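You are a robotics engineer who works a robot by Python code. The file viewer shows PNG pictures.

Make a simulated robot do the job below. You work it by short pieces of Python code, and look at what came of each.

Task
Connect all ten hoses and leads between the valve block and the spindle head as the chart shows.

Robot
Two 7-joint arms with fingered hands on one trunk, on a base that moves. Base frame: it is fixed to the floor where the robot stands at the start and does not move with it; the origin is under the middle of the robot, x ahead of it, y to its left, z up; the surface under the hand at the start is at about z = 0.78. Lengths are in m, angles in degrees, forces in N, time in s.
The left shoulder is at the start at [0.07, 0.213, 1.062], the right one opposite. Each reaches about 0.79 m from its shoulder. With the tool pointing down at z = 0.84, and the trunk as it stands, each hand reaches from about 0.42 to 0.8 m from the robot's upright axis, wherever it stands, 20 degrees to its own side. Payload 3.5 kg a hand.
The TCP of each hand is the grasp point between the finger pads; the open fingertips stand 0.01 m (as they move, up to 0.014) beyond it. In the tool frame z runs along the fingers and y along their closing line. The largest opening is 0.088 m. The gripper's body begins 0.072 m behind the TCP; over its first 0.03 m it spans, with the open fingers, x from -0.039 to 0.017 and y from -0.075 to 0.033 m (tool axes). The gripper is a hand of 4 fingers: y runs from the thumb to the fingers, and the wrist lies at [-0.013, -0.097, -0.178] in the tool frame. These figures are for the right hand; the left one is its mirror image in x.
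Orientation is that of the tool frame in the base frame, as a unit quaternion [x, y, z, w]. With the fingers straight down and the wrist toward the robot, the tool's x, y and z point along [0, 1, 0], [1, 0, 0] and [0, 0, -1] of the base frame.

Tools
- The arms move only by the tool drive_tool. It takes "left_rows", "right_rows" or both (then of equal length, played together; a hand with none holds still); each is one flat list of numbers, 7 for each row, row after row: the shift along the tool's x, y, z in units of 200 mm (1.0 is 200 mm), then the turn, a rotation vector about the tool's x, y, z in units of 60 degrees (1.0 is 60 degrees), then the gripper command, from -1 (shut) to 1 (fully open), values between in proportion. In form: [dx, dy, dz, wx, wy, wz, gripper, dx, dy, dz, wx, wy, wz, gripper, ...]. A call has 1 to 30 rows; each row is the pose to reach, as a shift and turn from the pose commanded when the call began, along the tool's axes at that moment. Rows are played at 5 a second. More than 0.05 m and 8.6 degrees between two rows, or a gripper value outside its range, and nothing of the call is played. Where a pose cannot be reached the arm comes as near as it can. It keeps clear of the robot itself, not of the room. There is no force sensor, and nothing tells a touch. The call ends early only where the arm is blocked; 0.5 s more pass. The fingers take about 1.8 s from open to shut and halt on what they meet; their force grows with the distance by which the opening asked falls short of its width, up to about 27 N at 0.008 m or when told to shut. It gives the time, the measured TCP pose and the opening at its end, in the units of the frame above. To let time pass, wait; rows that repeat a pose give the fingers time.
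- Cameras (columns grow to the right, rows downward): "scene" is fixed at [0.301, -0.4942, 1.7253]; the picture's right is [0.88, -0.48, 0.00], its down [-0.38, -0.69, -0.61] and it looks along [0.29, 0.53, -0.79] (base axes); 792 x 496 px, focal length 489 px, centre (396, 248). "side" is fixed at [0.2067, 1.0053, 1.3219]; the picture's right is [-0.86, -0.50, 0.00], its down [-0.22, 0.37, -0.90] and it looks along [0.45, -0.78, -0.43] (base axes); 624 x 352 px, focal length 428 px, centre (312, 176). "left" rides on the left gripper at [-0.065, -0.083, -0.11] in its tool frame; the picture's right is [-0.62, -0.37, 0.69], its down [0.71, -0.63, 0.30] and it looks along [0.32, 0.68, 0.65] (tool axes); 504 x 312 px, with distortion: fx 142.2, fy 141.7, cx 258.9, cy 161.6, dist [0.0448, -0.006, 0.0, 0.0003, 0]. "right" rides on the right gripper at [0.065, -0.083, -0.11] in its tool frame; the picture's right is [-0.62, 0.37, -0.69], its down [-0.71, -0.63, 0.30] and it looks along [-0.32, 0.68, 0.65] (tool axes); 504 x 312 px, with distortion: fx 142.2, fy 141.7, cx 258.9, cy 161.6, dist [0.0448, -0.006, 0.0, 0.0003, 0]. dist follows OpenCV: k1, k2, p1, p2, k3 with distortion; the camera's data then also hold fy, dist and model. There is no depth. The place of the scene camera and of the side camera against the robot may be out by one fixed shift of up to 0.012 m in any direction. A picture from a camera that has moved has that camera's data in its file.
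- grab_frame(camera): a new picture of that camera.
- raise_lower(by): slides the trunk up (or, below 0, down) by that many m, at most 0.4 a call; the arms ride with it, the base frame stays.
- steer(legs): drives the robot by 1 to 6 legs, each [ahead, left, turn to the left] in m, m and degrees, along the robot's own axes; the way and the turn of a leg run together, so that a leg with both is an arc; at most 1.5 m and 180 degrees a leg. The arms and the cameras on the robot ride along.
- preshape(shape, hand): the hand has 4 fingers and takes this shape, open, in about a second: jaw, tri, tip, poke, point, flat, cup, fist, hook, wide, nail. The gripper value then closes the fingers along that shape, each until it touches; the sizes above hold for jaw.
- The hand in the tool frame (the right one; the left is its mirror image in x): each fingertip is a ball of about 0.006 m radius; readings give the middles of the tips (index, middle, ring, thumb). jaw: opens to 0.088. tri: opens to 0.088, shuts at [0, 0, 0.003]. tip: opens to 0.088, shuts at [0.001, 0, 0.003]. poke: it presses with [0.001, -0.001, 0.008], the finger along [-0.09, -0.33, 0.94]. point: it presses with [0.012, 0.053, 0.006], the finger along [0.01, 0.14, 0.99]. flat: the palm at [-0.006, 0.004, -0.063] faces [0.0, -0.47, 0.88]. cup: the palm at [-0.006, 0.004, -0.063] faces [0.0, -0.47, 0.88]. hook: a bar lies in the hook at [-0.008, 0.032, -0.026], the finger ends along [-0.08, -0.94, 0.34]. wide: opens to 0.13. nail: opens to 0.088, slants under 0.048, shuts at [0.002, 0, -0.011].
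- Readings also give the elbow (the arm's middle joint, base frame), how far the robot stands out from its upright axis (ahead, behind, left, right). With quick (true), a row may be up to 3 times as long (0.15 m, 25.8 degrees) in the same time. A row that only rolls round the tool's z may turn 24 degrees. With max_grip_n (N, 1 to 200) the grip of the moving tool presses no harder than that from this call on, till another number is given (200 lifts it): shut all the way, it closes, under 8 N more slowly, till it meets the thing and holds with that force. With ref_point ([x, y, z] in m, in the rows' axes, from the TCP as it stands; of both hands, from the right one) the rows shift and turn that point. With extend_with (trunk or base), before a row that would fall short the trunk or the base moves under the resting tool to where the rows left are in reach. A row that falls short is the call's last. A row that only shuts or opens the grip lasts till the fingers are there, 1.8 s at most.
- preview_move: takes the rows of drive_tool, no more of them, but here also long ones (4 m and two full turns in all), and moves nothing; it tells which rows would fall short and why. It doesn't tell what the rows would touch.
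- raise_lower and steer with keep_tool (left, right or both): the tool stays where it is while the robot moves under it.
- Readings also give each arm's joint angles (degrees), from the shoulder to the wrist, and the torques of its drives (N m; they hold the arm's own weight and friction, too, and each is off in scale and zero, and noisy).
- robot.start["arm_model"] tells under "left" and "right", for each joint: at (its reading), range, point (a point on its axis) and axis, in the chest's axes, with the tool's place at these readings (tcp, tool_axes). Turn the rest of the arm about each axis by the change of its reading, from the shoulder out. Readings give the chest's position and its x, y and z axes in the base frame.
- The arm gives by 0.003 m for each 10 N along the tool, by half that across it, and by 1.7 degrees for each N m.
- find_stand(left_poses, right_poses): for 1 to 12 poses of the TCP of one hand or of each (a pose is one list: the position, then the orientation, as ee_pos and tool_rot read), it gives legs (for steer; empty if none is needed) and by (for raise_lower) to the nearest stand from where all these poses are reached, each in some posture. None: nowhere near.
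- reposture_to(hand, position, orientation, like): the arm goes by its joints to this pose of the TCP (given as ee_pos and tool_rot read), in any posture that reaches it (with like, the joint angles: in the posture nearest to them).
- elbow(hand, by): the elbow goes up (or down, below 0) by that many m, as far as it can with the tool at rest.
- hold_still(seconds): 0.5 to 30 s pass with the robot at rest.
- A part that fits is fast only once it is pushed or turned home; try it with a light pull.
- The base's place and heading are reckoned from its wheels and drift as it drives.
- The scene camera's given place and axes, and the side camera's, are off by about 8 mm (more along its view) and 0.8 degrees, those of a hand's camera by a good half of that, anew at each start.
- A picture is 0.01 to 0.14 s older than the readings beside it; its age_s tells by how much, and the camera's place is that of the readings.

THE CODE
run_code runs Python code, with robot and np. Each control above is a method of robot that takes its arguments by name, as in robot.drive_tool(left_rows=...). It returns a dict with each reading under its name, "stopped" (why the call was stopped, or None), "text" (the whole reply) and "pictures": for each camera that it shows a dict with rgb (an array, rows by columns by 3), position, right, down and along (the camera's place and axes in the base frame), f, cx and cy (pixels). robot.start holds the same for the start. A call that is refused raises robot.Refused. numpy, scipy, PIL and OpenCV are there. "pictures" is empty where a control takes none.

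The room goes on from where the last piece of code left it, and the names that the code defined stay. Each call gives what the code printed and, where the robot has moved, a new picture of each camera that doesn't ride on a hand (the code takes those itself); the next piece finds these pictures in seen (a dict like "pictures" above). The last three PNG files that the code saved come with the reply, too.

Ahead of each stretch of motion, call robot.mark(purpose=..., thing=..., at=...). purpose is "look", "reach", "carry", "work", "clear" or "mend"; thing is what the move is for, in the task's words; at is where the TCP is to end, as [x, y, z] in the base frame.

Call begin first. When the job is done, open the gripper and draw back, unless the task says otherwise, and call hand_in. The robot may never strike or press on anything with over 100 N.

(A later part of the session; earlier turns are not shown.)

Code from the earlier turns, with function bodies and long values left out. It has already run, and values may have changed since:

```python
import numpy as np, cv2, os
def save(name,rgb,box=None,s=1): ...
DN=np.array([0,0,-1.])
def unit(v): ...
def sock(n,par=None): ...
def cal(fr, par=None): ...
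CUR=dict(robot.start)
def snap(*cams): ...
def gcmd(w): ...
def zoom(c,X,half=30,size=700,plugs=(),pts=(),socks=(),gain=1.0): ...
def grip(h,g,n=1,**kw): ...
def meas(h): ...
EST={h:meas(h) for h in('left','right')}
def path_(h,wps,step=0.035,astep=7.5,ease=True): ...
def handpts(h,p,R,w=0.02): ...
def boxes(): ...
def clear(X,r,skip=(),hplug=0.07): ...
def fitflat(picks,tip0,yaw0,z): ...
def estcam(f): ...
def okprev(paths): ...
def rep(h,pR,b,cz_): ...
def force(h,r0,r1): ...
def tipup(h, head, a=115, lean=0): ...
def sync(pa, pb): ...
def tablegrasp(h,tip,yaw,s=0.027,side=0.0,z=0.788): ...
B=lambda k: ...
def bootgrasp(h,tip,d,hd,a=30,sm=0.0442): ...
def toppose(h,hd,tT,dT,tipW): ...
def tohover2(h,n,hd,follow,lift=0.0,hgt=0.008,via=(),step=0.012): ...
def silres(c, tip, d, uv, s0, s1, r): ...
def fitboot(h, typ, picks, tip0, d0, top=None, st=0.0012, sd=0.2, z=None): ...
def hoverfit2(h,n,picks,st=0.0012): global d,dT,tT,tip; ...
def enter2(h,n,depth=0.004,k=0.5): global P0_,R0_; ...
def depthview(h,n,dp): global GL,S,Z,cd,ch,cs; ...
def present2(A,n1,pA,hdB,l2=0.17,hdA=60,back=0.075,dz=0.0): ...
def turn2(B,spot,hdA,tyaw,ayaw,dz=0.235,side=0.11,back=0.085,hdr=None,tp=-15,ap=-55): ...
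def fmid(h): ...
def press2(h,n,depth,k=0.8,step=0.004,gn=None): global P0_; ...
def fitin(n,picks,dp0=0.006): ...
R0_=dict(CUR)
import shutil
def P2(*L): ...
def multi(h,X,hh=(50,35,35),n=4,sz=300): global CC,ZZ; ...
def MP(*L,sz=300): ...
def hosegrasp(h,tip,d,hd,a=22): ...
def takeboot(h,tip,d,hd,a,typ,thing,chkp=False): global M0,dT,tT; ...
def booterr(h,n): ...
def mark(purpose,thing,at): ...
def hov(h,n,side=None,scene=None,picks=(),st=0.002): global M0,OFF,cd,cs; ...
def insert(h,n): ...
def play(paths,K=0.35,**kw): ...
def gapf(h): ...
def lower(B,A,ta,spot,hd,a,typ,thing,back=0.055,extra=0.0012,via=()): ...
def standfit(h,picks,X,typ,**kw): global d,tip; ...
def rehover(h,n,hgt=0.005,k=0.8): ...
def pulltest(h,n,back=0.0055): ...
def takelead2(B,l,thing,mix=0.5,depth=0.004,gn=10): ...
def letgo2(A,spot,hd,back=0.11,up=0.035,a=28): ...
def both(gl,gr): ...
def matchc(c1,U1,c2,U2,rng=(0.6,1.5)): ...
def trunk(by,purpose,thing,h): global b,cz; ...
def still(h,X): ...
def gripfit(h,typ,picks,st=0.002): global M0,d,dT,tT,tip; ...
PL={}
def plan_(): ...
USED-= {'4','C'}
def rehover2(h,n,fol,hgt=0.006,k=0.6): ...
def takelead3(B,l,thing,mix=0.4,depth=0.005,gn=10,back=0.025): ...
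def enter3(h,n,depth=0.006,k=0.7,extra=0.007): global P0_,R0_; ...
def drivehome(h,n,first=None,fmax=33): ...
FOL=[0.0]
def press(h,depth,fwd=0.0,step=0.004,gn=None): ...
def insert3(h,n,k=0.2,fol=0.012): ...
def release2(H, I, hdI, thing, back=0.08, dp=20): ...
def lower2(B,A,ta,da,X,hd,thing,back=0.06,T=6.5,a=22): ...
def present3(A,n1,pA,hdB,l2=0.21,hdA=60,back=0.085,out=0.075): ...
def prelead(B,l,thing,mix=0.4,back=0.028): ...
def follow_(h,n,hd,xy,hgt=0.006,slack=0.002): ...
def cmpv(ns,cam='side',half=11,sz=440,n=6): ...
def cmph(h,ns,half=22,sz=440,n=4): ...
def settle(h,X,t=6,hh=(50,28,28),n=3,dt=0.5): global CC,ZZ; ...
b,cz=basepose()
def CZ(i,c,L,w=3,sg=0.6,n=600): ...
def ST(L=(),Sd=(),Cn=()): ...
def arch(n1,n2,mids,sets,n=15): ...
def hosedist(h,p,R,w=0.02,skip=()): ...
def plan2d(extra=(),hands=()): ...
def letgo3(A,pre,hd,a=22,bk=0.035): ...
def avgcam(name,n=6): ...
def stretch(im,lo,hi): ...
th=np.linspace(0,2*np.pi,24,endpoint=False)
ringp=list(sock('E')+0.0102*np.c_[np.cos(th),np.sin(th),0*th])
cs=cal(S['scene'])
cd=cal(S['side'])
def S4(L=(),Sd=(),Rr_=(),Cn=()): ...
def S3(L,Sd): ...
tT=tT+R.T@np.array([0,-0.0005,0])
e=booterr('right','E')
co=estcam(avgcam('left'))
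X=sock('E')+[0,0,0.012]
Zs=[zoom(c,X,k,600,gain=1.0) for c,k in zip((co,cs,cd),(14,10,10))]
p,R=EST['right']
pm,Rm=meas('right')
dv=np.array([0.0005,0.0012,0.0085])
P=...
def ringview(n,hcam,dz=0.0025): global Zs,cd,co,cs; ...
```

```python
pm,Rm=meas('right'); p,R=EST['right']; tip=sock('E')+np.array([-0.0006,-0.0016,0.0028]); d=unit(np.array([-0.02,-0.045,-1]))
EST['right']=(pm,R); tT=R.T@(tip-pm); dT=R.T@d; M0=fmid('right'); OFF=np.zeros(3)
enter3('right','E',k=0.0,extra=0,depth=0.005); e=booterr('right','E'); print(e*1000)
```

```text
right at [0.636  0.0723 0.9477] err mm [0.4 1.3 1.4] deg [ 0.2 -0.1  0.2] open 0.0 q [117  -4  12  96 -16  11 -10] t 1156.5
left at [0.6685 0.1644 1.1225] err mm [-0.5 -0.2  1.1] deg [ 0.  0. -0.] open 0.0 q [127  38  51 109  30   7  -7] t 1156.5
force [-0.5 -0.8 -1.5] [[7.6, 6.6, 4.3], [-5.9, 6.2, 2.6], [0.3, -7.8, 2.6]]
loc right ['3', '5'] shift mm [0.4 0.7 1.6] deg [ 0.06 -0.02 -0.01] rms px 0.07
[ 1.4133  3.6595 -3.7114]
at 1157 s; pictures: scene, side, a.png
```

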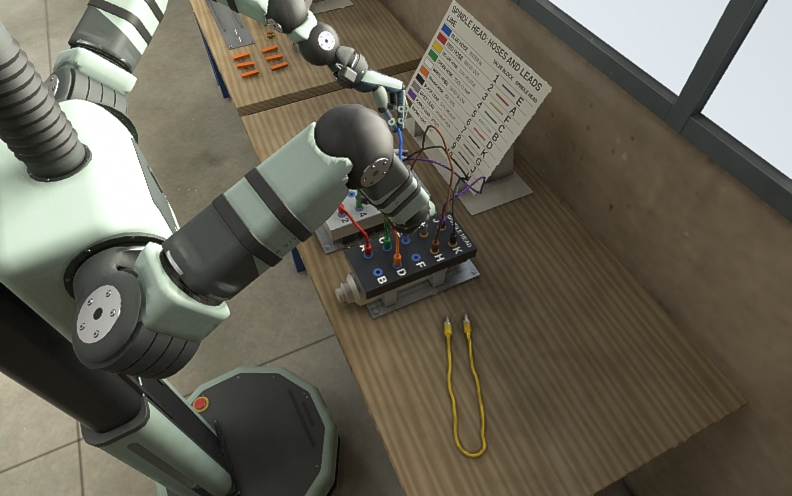

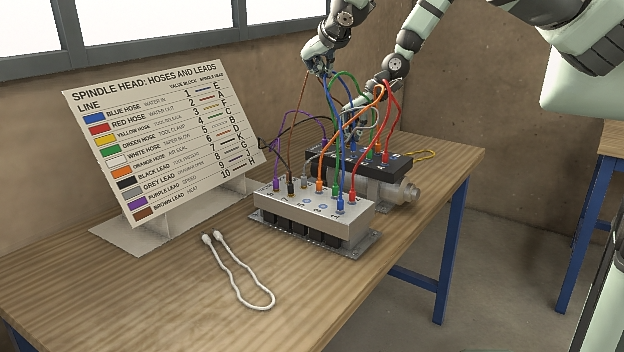

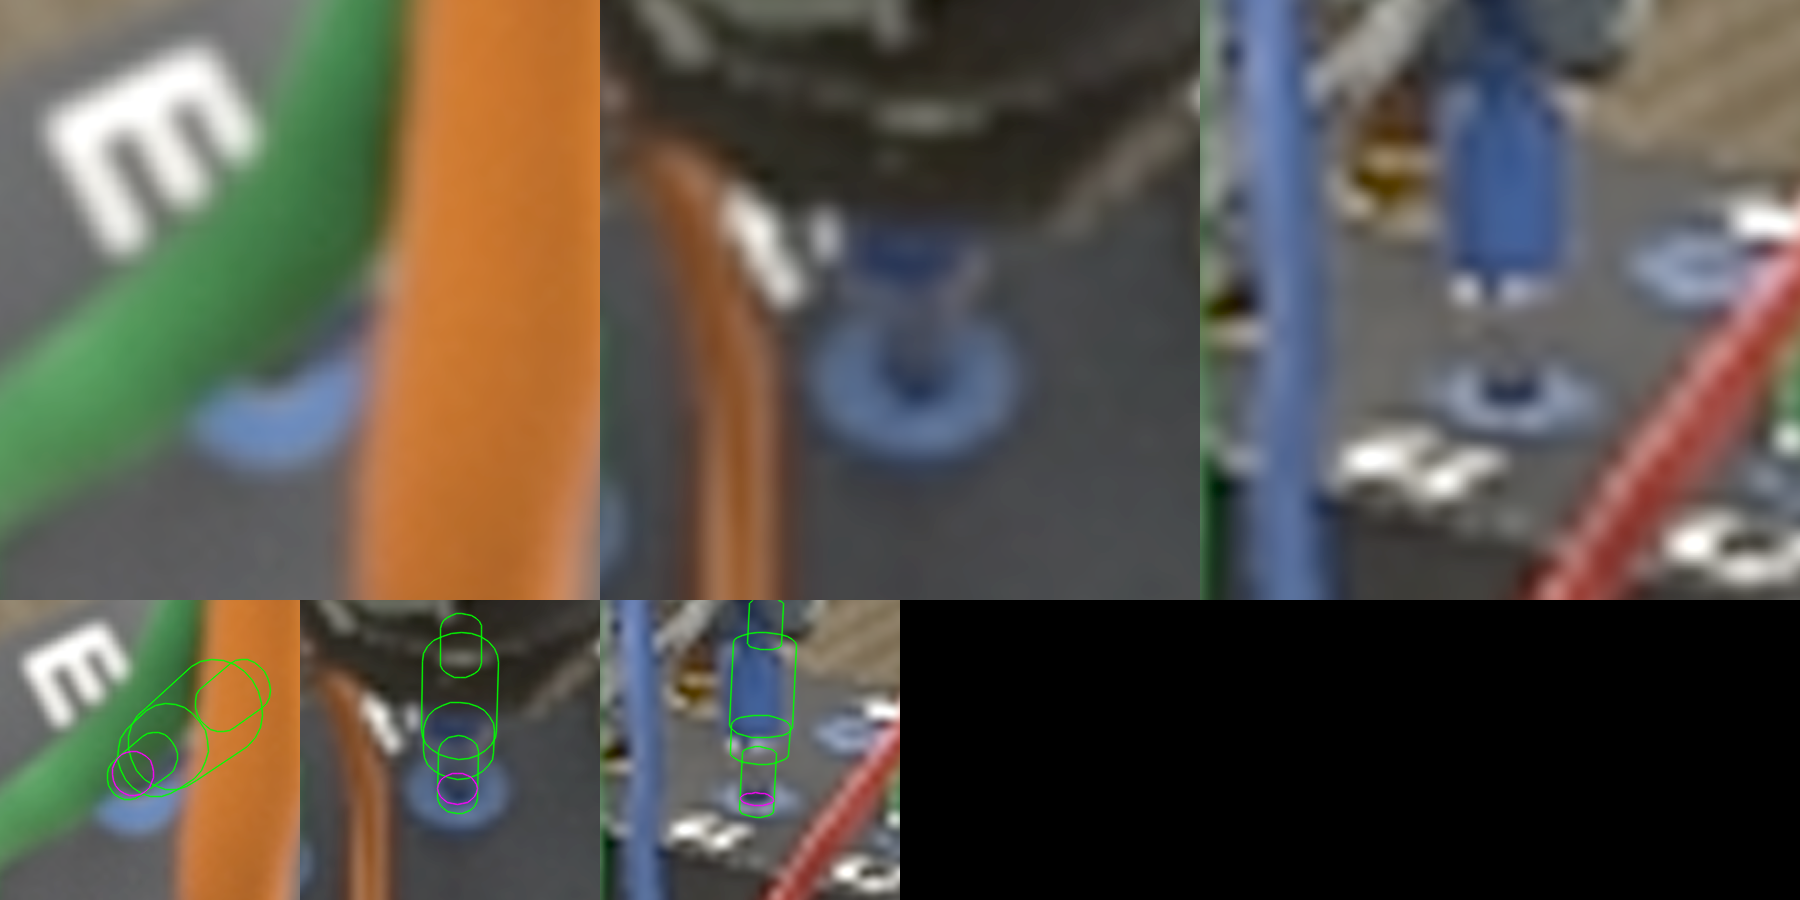

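```python
FOL[0]=0.010; drivehome('right','E')
```

```text
cmd 18 force [ -1.8   0.6 -10.7] depth [-1.9  0.1 11.9] open 0.0002 [[6.7, 5.8, 4.4], [-6.7, 4.9, 1.3], [-0.2, -8.9, 2.7]] t 1157.6
   boot off / tip depth mm [  1.2  -1.8 -11.9]
cmd 26 force [ -4.    1.5 -12.5] depth [-4.   0.6 17.8] open 0.0007 [[6.7, 5.8, 4.4], [-7.7, 3.0, 0.9], [0.1, -10.1, 3.5]] t 1158.6
   boot off / tip depth mm [  1.3  -1.3 -18.2]
cmd 33 force [ -3.9   3.9 -24.4] depth [-6.2  1.8 20. ] open 0.0014 [[7.6, 4.8, 4.0], [-7.5, 2.3, 0.5], [0.7, -10.8, 2.6]] t 1159.4
   boot off / tip depth mm [  1.6  -1.4 -19.6]
bottomed
at 1159 s; pictures: scene, side, a.png
```

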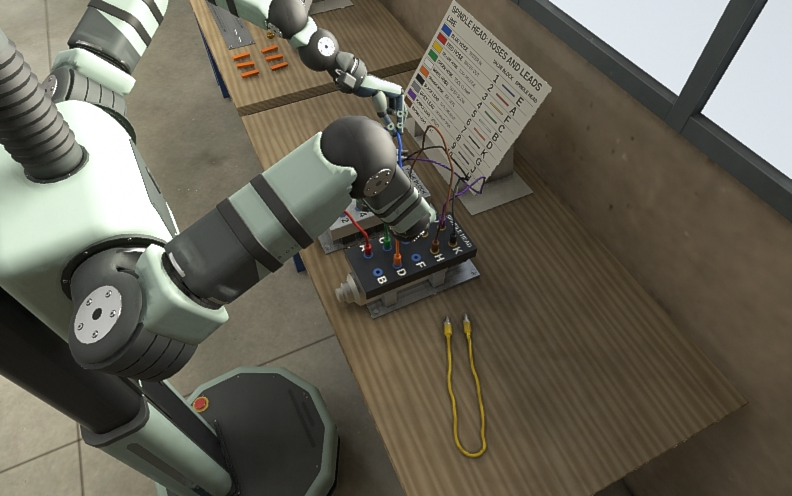

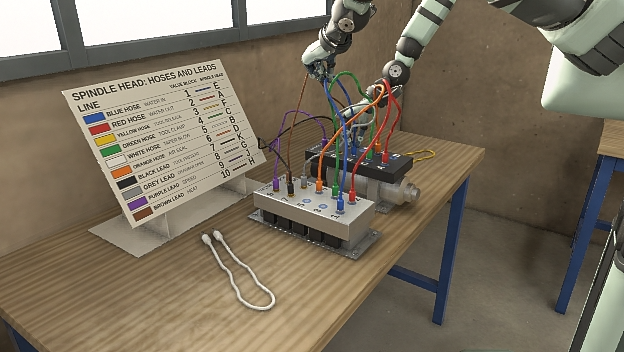

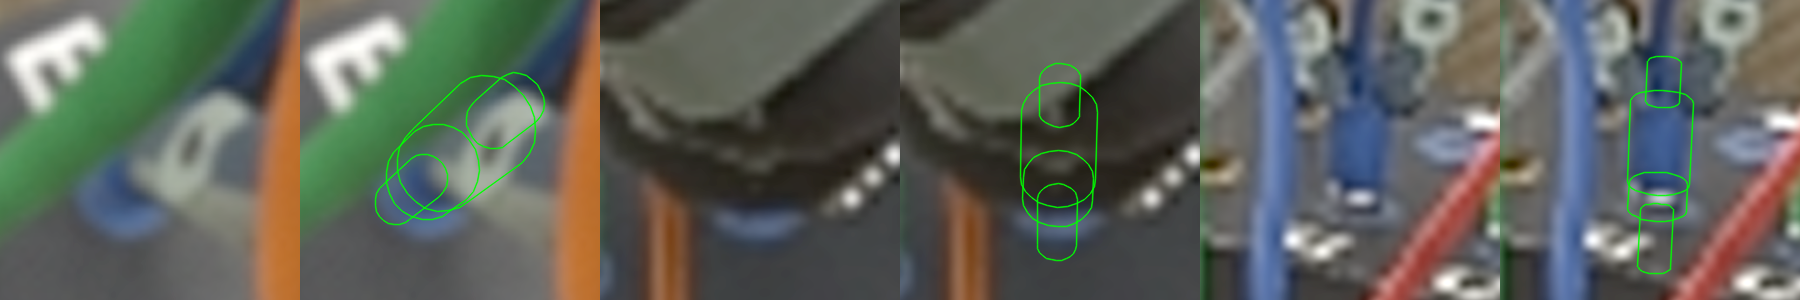

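```python
pulltest('right','E',back=0.0095); shutil.copy('a.png','c.png')
S=snap(); X=np.array([0.63,0.14,1.05]); save('a.png',np.hstack([zoom(cal(S['side']),X,70,900,gain=1.3)[0],zoom(estcam(S['left']),[0.64,0.14,1.07],110,900,gain=1.4)[0]]))
```

```text
cmd 9 force [-2.7  1.5  4. ] depth [-1.2  1.2 11.5] open 0.0001 [[7.2, 6.0, 4.9], [-6.7, 6.6, 4.0], [-0.6, -8.2, 3.0]] t 1160.5
[ -0.9451   0.0655 -12.4703]
at 1161 s; pictures: scene, side, c.png, a.png
```

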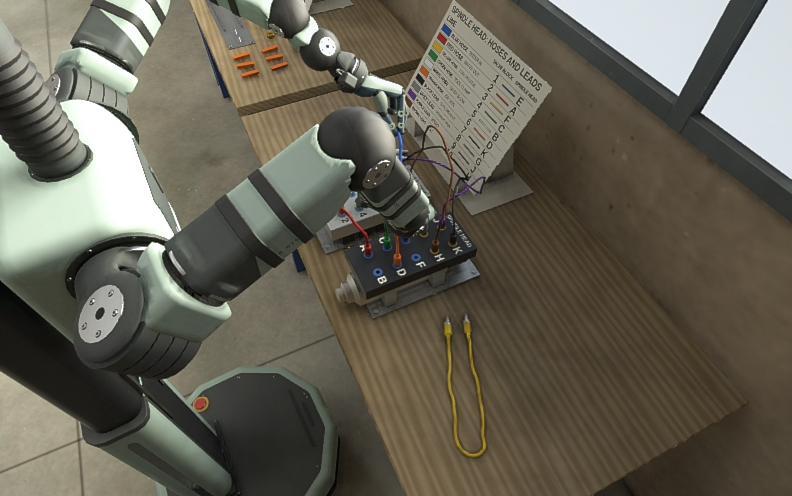

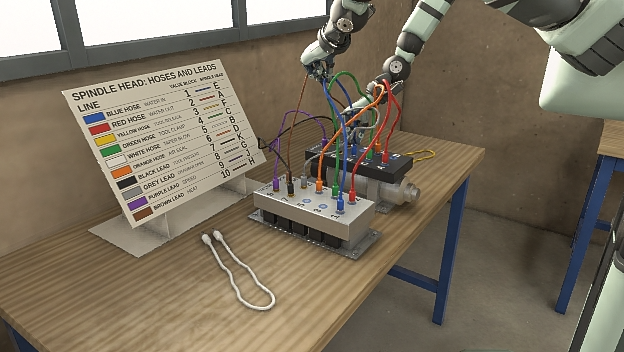

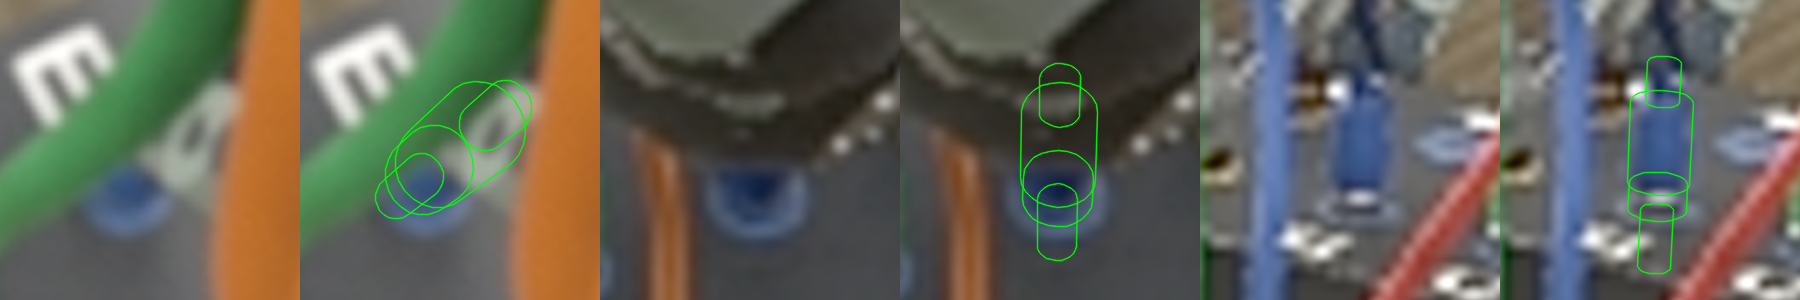

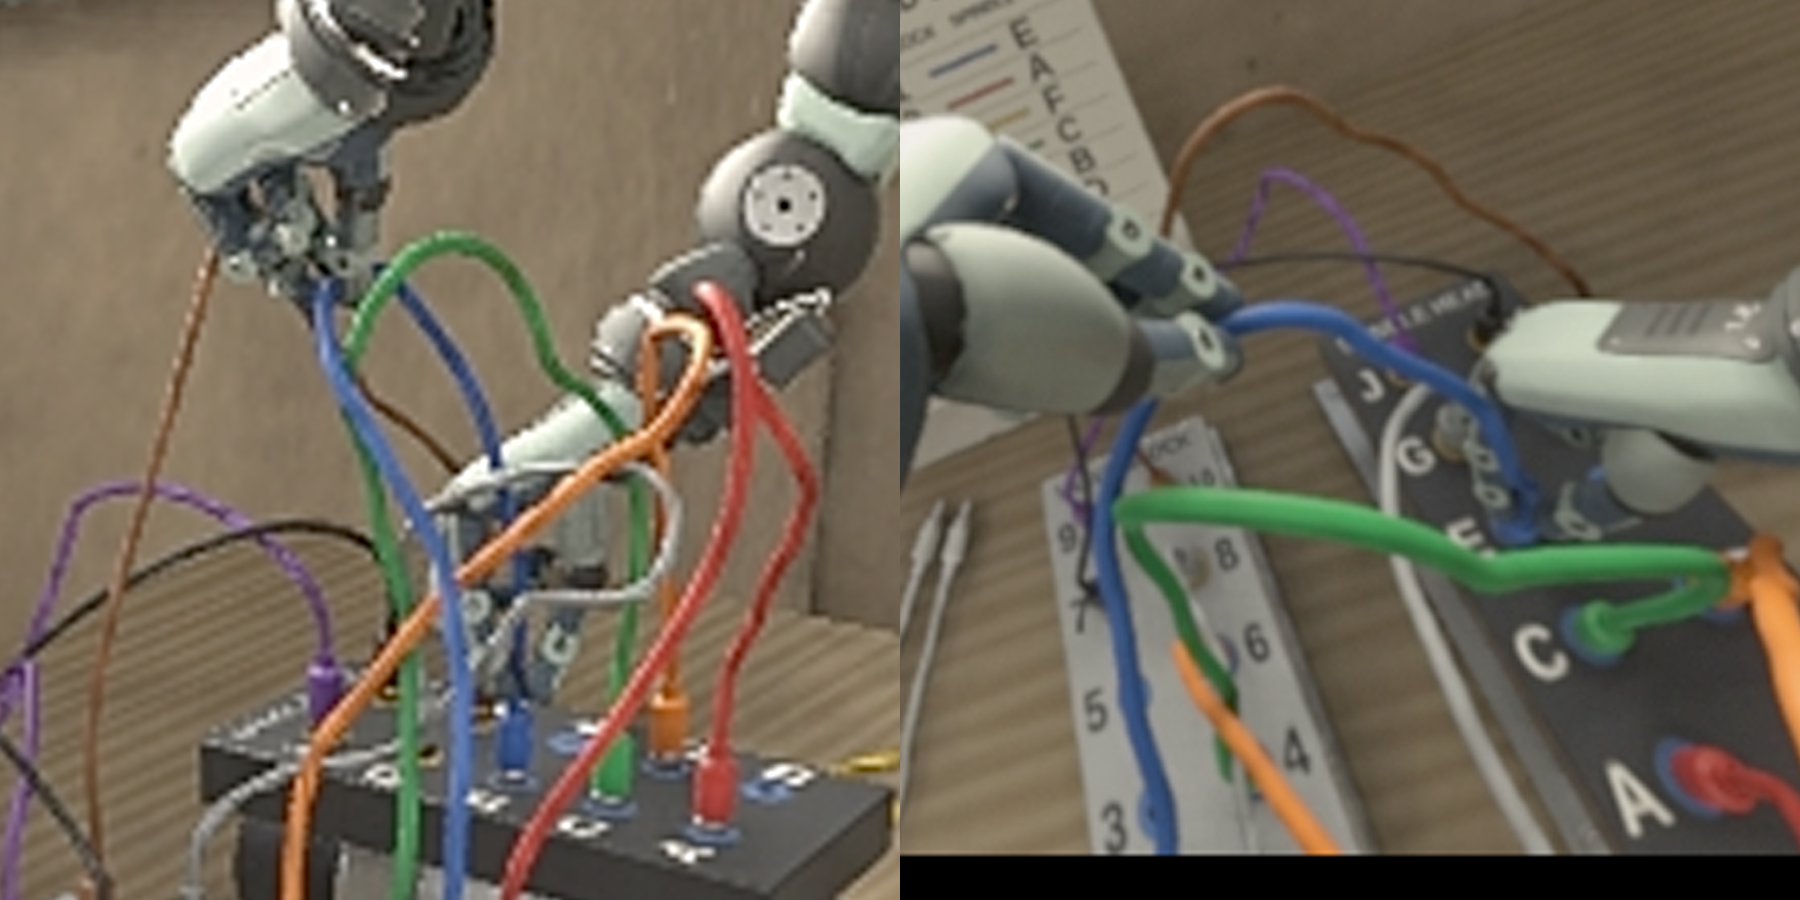

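```python
USED.add('E'); pL,RL=EST['left']; print(pL,RL[:,2],RL[:,1])
mark('clear','blue hose',pL-0.08*RL[:,2]); grip('left',gcmd(0.05))
def relview(X=np.array([0.64,0.15,1.1]),h='left',hh=(45,70,45)):
    global S
    S=snap(); save('a.png',np.hstack([zoom(cal(S['side']),X,hh[0],600,gain=1.3)[0],zoom(estcam(S[h]),EST[h][0]+0.02*EST[h][1][:,2],hh[1],600,gain=1.4)[0],zoom(cal(S['scene']),X,hh[2],600,gain=1.3)[0]]))
relview()
```

```text
[0.669  0.1646 1.1114] [ 0.0187 -0.4987 -0.8666] [0.9994 0.036  0.0008]
left open 0.0489 tips [[-0.0067, 0.0313, 0.0034], [0.0001, -0.0317, 0.0019]] t 1162.4
at 1162 s; pictures: scene, side, a.png
```

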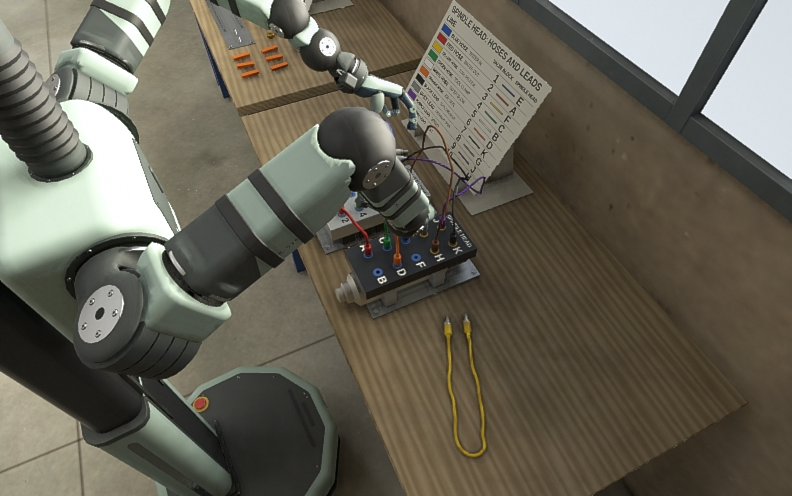

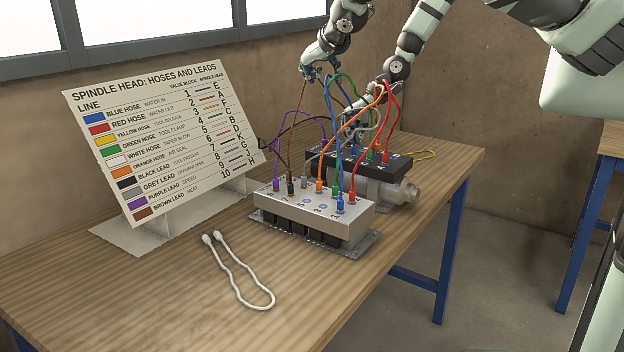

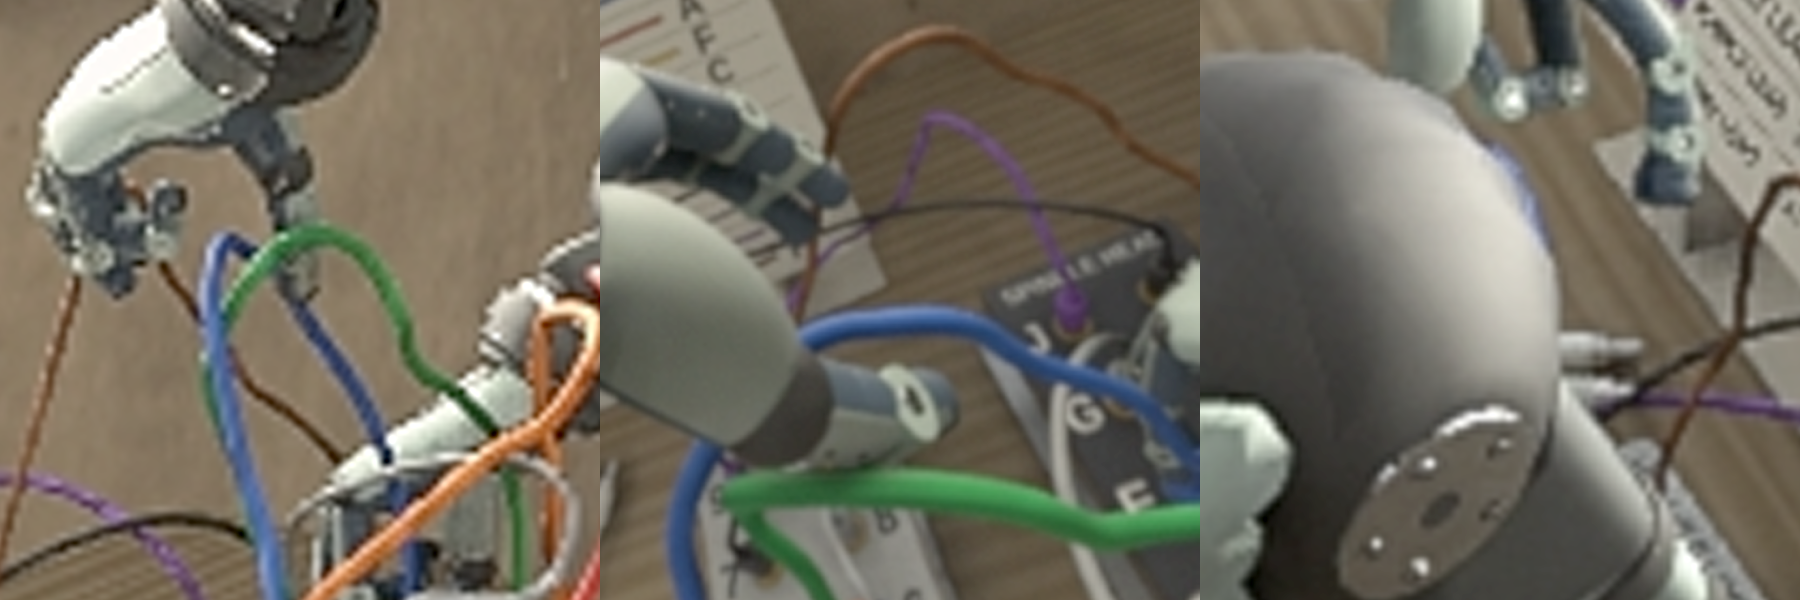

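```python
pa=path_('left',[(pL-0.04*RL[:,2]+[-0.003,-0.006,0.004],RL,None)],step=0.014)
if okprev({'left':pa}): play({'left':pa}); relview()
```

```text
left at [0.6653 0.1795 1.1499] err mm [ 0.1  1.  -0.2] deg [-0.  0.  0.] open 0.0489 q [132  41  51 110  33   2  -7] t 1163.8
at 1164 s; pictures: scene, side, a.png
```

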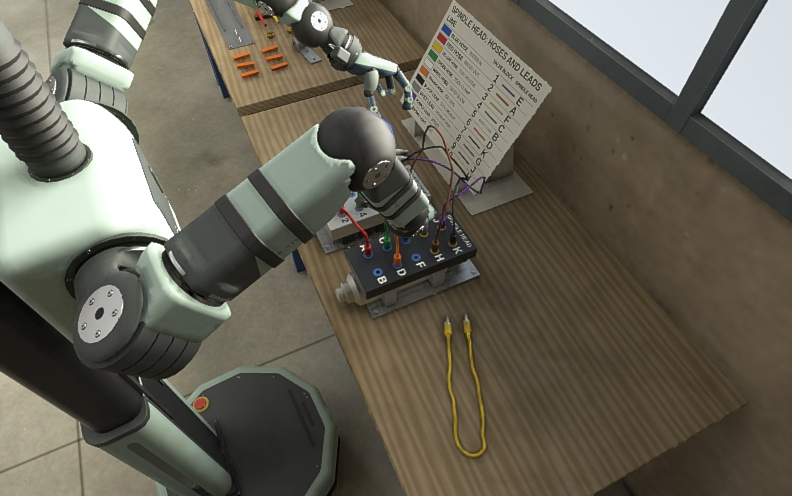

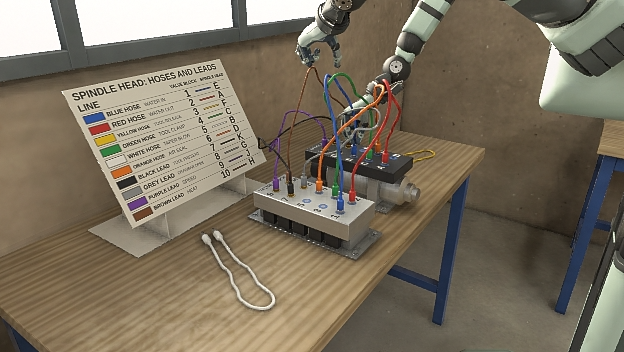

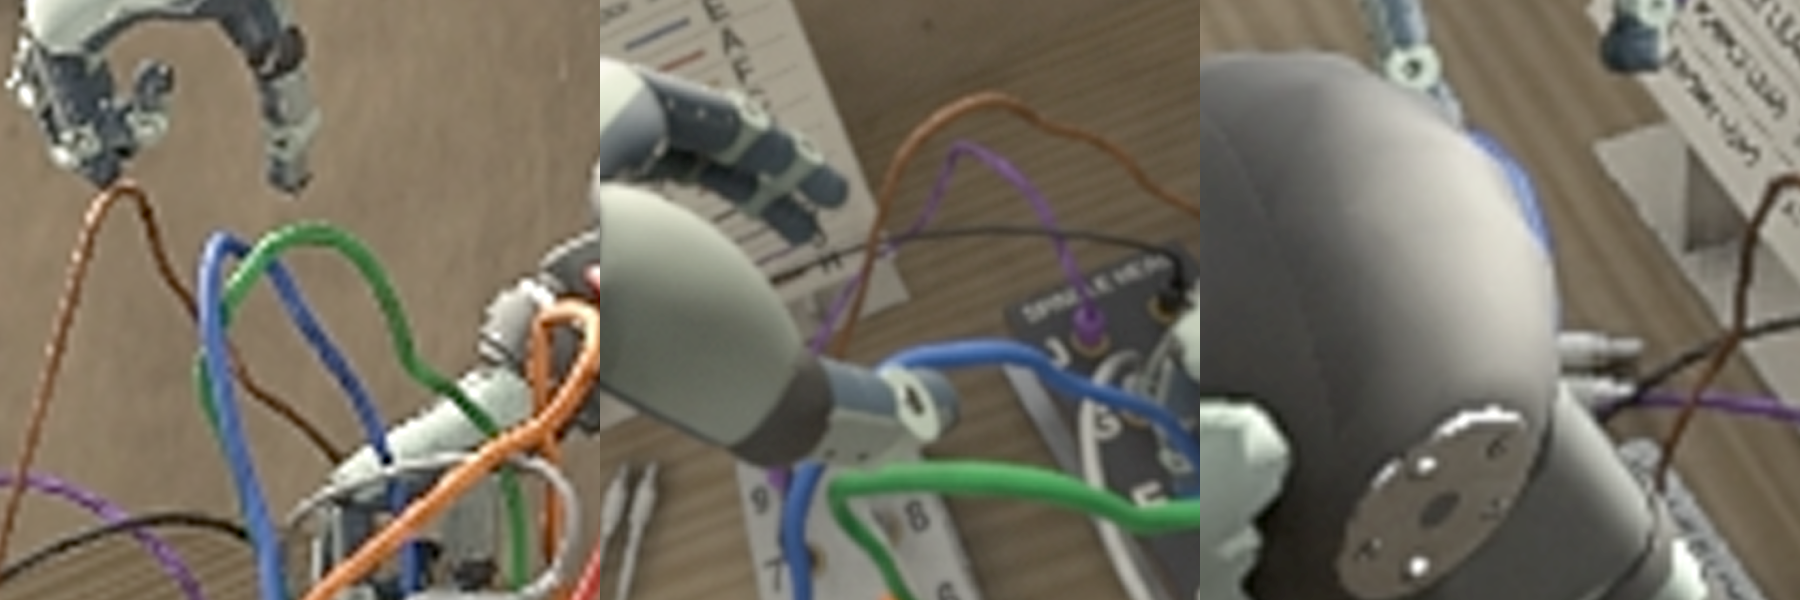

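```python
pr,Rr=EST['right']; print(pr)
def rep2(h,p,R,w):
    X,r=handpts(h,p,R,w); return [(round(float(c[0]),3),c[1],c[2]) for c in clear(X,r,hplug=0.04)[:3]]
for dv in ([0,0,0],[0.003,-0.008,0.003],[0.005,-0.017,0.008],[0.003,-0.03,0.02],[-0.003,-0.05,0.036],[-0.008,-0.095,0.05]):
    print(dv,rep2('right',pr+dv,Rr,0.024),hosedist('right',pr+dv,Rr,0.024,skip=('blue',))[:3])
```

```text
[0.6325 0.0705 0.9418]
[0, 0, 0] [(0.007, 'mid', 'E'), (0.008, 'th', 'E'), (0.011, 'idx', 'E')] [(-0.002, 'orange', 'th3'), (-0.0, 'grey', 'idx2'), (0.008, 'green', 'th1')]
[0.003, -0.008, 0.003] [(0.008, 'idx', 'E'), (0.009, 'mid', 'E'), (0.009, 'th', 'E')] [(-0.003, 'grey', 'idx2'), (0.002, 'orange', 'th2'), (0.007, 'brown', 'knR')]
[0.005, -0.017, 0.008] [(0.009, 'idx', 'E'), (0.014, 'mid', 'G'), (0.015, 'mid', 'E')] [(0.0, 'brown', 'knR'), (0.003, 'orange', 'th2'), (0.004, 'grey', 'idx2')]
[0.003, -0.03, 0.02] [(0.019, 'idx', 'E'), (0.026, 'mid', 'E'), (0.027, 'mid', 'G')] [(0.005, 'brown', 'knR'), (0.006, 'orange', 'th1'), (0.017, 'grey', 'idx1')]
[-0.003, -0.05, 0.036] [(0.035, 'mid', 'H'), (0.036, 'th', 'D'), (0.041, 'idx', 'E')] [(0.01, 'brown', 'ringA'), (0.015, 'orange', 'th'), (0.041, 'grey', 'idx1')]
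[-0.008, -0.095, 0.05] [(0.058, 'mid', 'H'), (0.059, 'idx', 'H'), (0.063, 'idx1', 'H')] [(0.026, 'brown', 'idx1'), (0.052, 'orange', 'idx'), (0.08, 'green', 'idx')]
at 1164 s; pictures: none, as the robot has not moved
```

```python
mark('clear','blue hose plug',pr+[-0.008,-0.095,0.05]); grip('right',gcmd(0.025))
pa=path_('right',[(pr+[0.004,-0.012,0.004],Rr,None),(pr+[0.0045,-0.024,0.012],Rr,None)],step=0.012)
if okprev({'right':pa}):
    play({'right':pa}); S=snap(); X=sock('E')+[0,0,0.06]; print(CUR['right_fingertips'])
    save('a.png',np.hstack([zoom(cal(S['side']),X,35,600,gain=1.3)[0],zoom(estcam(S['left']),X,45,600,gain=1.5)[0],zoom(estcam(S['right']),X,70,600,gain=1.3)[0]]))
```

```text
right open 0.0241 tips [[0.0068, 0.0176, 0.003], [0.0004, -0.0191, 0.0035]] t 1165.0
right at [0.6371 0.0466 0.9532] err mm [ 0.1  0.1 -0.6] deg [ 0.2  0.1 -0. ] open 0.0235 q [119  -1  10  98 -18  10 -12] t 1166.4
[[0.0068, 0.0176, 0.003], [-0.0072, 0.0185, 0.0036], [-0.0211, -0.0062, -0.0471], [-0.0007, -0.0191, 0.0029]]
at 1167 s; pictures: scene, side, a.png
```

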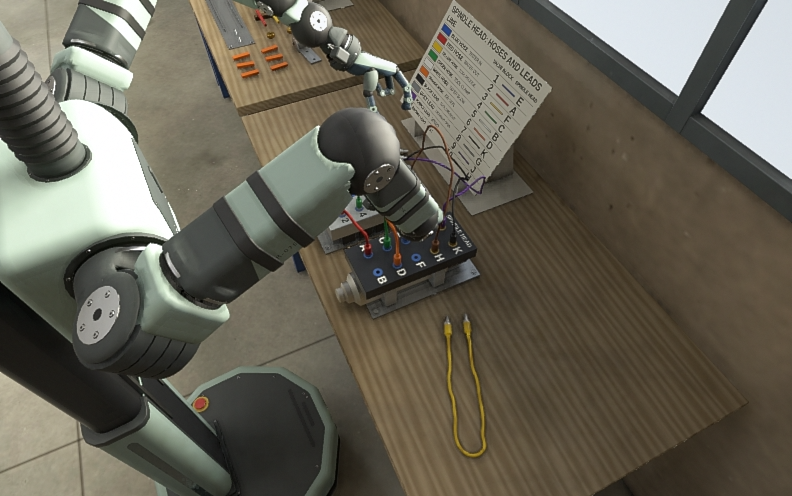

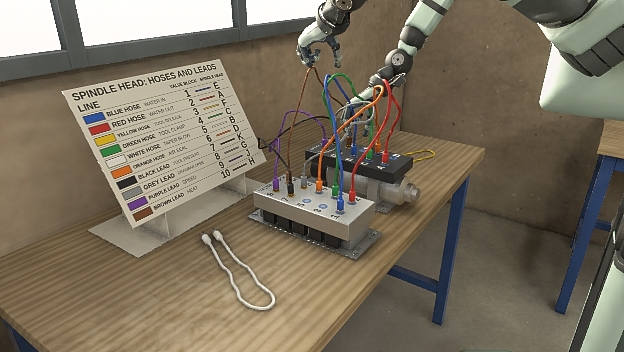

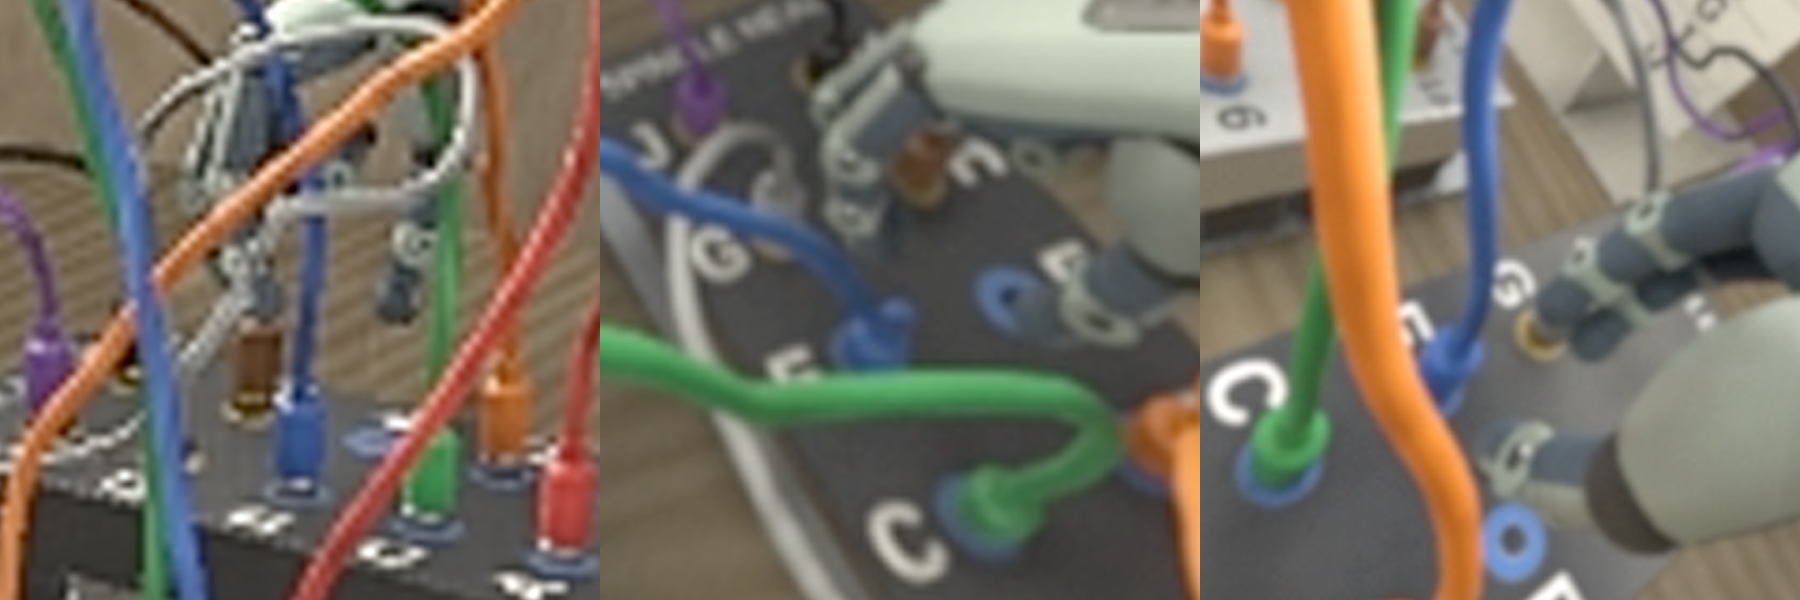

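```python
MEND=False
print(PL.keys()); print({k:v for k,v in PL.items() if k[0]=='W'})
S=snap(); cs=cal(S['scene']); cd=cal(S['side']); X=np.array([0.80,0.41,0.789])
Z=[zoom(cd,X,28,800,gain=1.3),zoom(cs,X,28,800,gain=1.3)]; save('a.png',np.hstack([z[0] for z in Z]))
```

```text
dict_keys(['O1', 'O2', 'Y1', 'Y2', 'B1', 'B2'])
{}
at 1167 s; pictures: a.png
```

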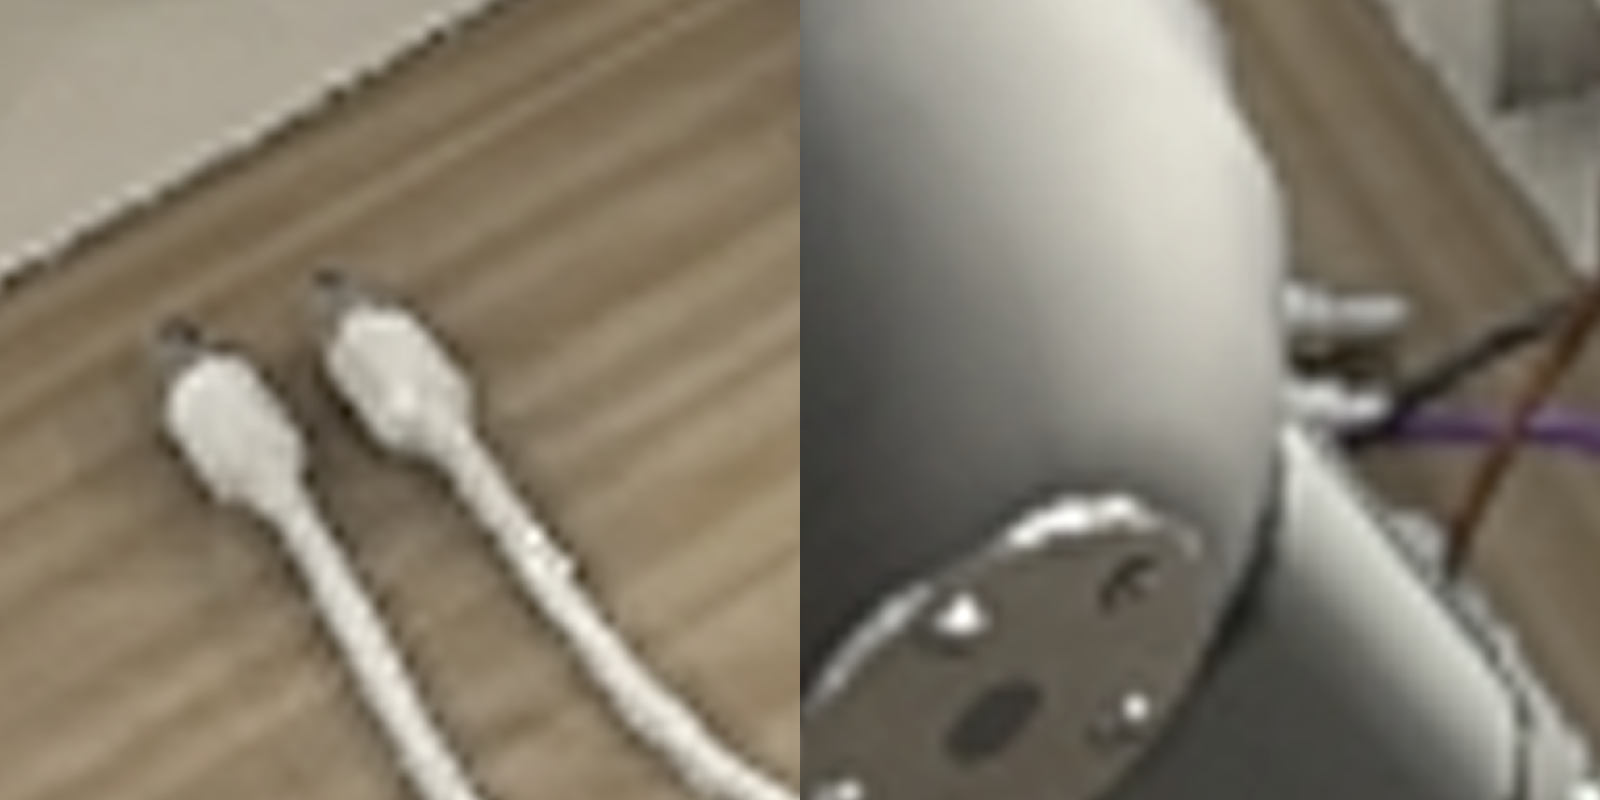

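```python
ms=Z[0][1]; mc=lambda p:Z[1][1]((p[0]-800,p[1]))
PL['W1']=fitflat([(cd,0.0,ms((172,338)),0.8),(cd,0.0325,ms((235,428)),0.5),(cd,None,ms((320,570)),0.6),(cs,0.0,mc((1403,308)),0.6),(cs,None,mc((1310,303)),0.6)],np.array([0.83,0.42,0.7885]),-28,0.7885)
PL['W2']=fitflat([(cd,0.0,ms((325,285)),0.8),(cd,0.0325,ms((398,378)),0.5),(cd,None,ms((500,510)),0.6),(cs,0.0,mc((1388,405)),0.6),(cs,None,mc((1310,398)),0.6)],np.array([0.81,0.38,0.7885]),-28,0.7885)
for k in ('W1','W2'):
    pR=tablegrasp('left',*PL[k],0.0575,-0.0005,0.7865); print(k,pR[0].round(3),[(round(c,2),rep('left',pR,b,c)) for c in (cz,cz-0.05,cz-0.08,cz-0.10,cz-0.12)])
for p in ([0.66,0.40,1.69],[0.6,0.25,1.69],[0.56,0.1,1.69],[0.545,0.0,1.68],[0.545,0.0,1.55],[0.545,0.02,1.43]):
    print(p,[(hd,rep('left',(np.array(p),tipup('left',hd,92)),b,cz)[:4]) for hd in (-30,-45,-60,-75,-90)])
for hd in (60,70,80,90,100):
    pE=bootgrasp('right',sock('B')-[0,0,0.017],DN,hd,22,0.0492); print(hd,rep('right',pE,b,cz),rep2('right',*pE,0.012)[:2],hosedist('right',*pE,0.012,skip=('blue',))[:3])
```

```text
flat [  0.8468   0.4158 -28.1292] [-0.8 -0.2 -0.7  0.9  0.3 -0.   1.   1.7]
flat [  0.8333   0.3937 -26.017 ] [-0.3  0.9  0.2  1.5 -0.   1.4  0.   1.3]
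W1 [0.796 0.442 0.786] [(np.float64(1.26), 'X 0.030 th2/table'), (np.float64(1.21), 'X 0.030 th2/table'), (np.float64(1.18), 'X 0.030 th2/table'), (np.float64(1.16), 'X 0.030 th2/table'), (np.float64(1.14), 'm18 0.030 th2/table')]
W2 [0.781 0.418 0.786] [(np.float64(1.26), 'X 0.029 cam/valve'), (np.float64(1.21), 'X 0.029 cam/valve'), (np.float64(1.18), 'm18 0.029 cam/valve'), (np.float64(1.16), 'm20 0.026 j5/7'), (np.float64(1.14), 'm21 0.020 j5/7')]
[0.66, 0.4, 1.69] [(-30, 'm12 '), (-45, 'm12 '), (-60, 'm13 '), (-75, 'X 0.'), (-90, 'X 0.')]
[0.6, 0.25, 1.69] [(-30, 'm1 0'), (-45, 'm8 0'), (-60, 'm13 '), (-75, 'm16 '), (-90, 'm18 ')]
[0.56, 0.1, 1.69] [(-30, 'X 0.'), (-45, 'm2 0'), (-60, 'm10 '), (-75, 'm16 '), (-90, 'm21 ')]
[0.545, 0.0, 1.68] [(-30, 'X 0.'), (-45, 'm0 0'), (-60, 'm8 0'), (-75, 'm16 '), (-90, 'm22 ')]
[0.545, 0.0, 1.55] [(-30, 'X 0.'), (-45, 'm2 0'), (-60, 'm14 '), (-75, 'm26 '), (-90, 'm33 ')]
[0.545, 0.02, 1.43] [(-30, 'X 0.'), (-45, 'm2 0'), (-60, 'm15 '), (-75, 'm15 '), (-90, 'm20 ')]
60 m18 0.006 idx1/D [(0.011, 'idx1', 'D'), (0.019, 'idx', 'D')] [(0.012, 'orange', 'idx1'), (0.024, 'red', 'cam'), (0.046, 'green', 'idx')]
70 m19 0.001 idx1/D [(0.008, 'idx1', 'D'), (0.02, 'idx', 'D')] [(0.008, 'orange', 'idx1'), (0.037, 'red', 'idx'), (0.042, 'green', 'idx1')]
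80 m18 -0.004 idx2/D [(0.006, 'idx1', 'D'), (0.019, 'idx2', 'D')] [(0.006, 'orange', 'idx1'), (0.035, 'red', 'idx'), (0.037, 'green', 'idx1')]
90 m19 -0.007 idx2/D [(0.007, 'idx1', 'D'), (0.018, 'idx2', 'D')] [(0.003, 'orange', 'idx2'), (0.032, 'green', 'idx1'), (0.033, 'red', 'idx')]
100 m21 -0.003 idx2/D [(0.01, 'idx1', 'D'), (0.019, 'idx2', 'D')] [(0.001, 'orange', 'idx2'), (0.027, 'green', 'idx2'), (0.031, 'red', 'idx')]
at 1167 s; pictures: none, as the robot has not moved
```

```python
co=estcam(S['left']); ch=estcam(S['right'])
Z=[zoom(co,[0.63,0.17,1.05],100,900,gain=1.5),zoom(cd,[0.62,0.17,1.02],70,900,gain=1.3)]; save('a.png',np.hstack([z[0] for z in Z]))
print([ (n,c.round(3),hs.round(3)) for n,c,y,hs in boxes()])
```

```text
[('valve', array([0.648, 0.251, 0.82 ]), array([0.13, 0.06, 0.04])), ('vplate', array([0.648, 0.251, 0.782]), array([0.155, 0.062, 0.005])), ('spindle', array([0.633, 0.042, 0.838]), array([0.13 , 0.06 , 0.058])), ('nose', array([0.473, 0.053, 0.835]), array([0.04 , 0.036, 0.036])), ('table', array([0.75, 0.1 , 0.76]), array([0.33 , 0.62 , 0.021])), ('chart', array([0.99, 0.32, 0.95]), array([0.1 , 0.22, 0.2 ]))]
at 1167 s; pictures: a.png
```

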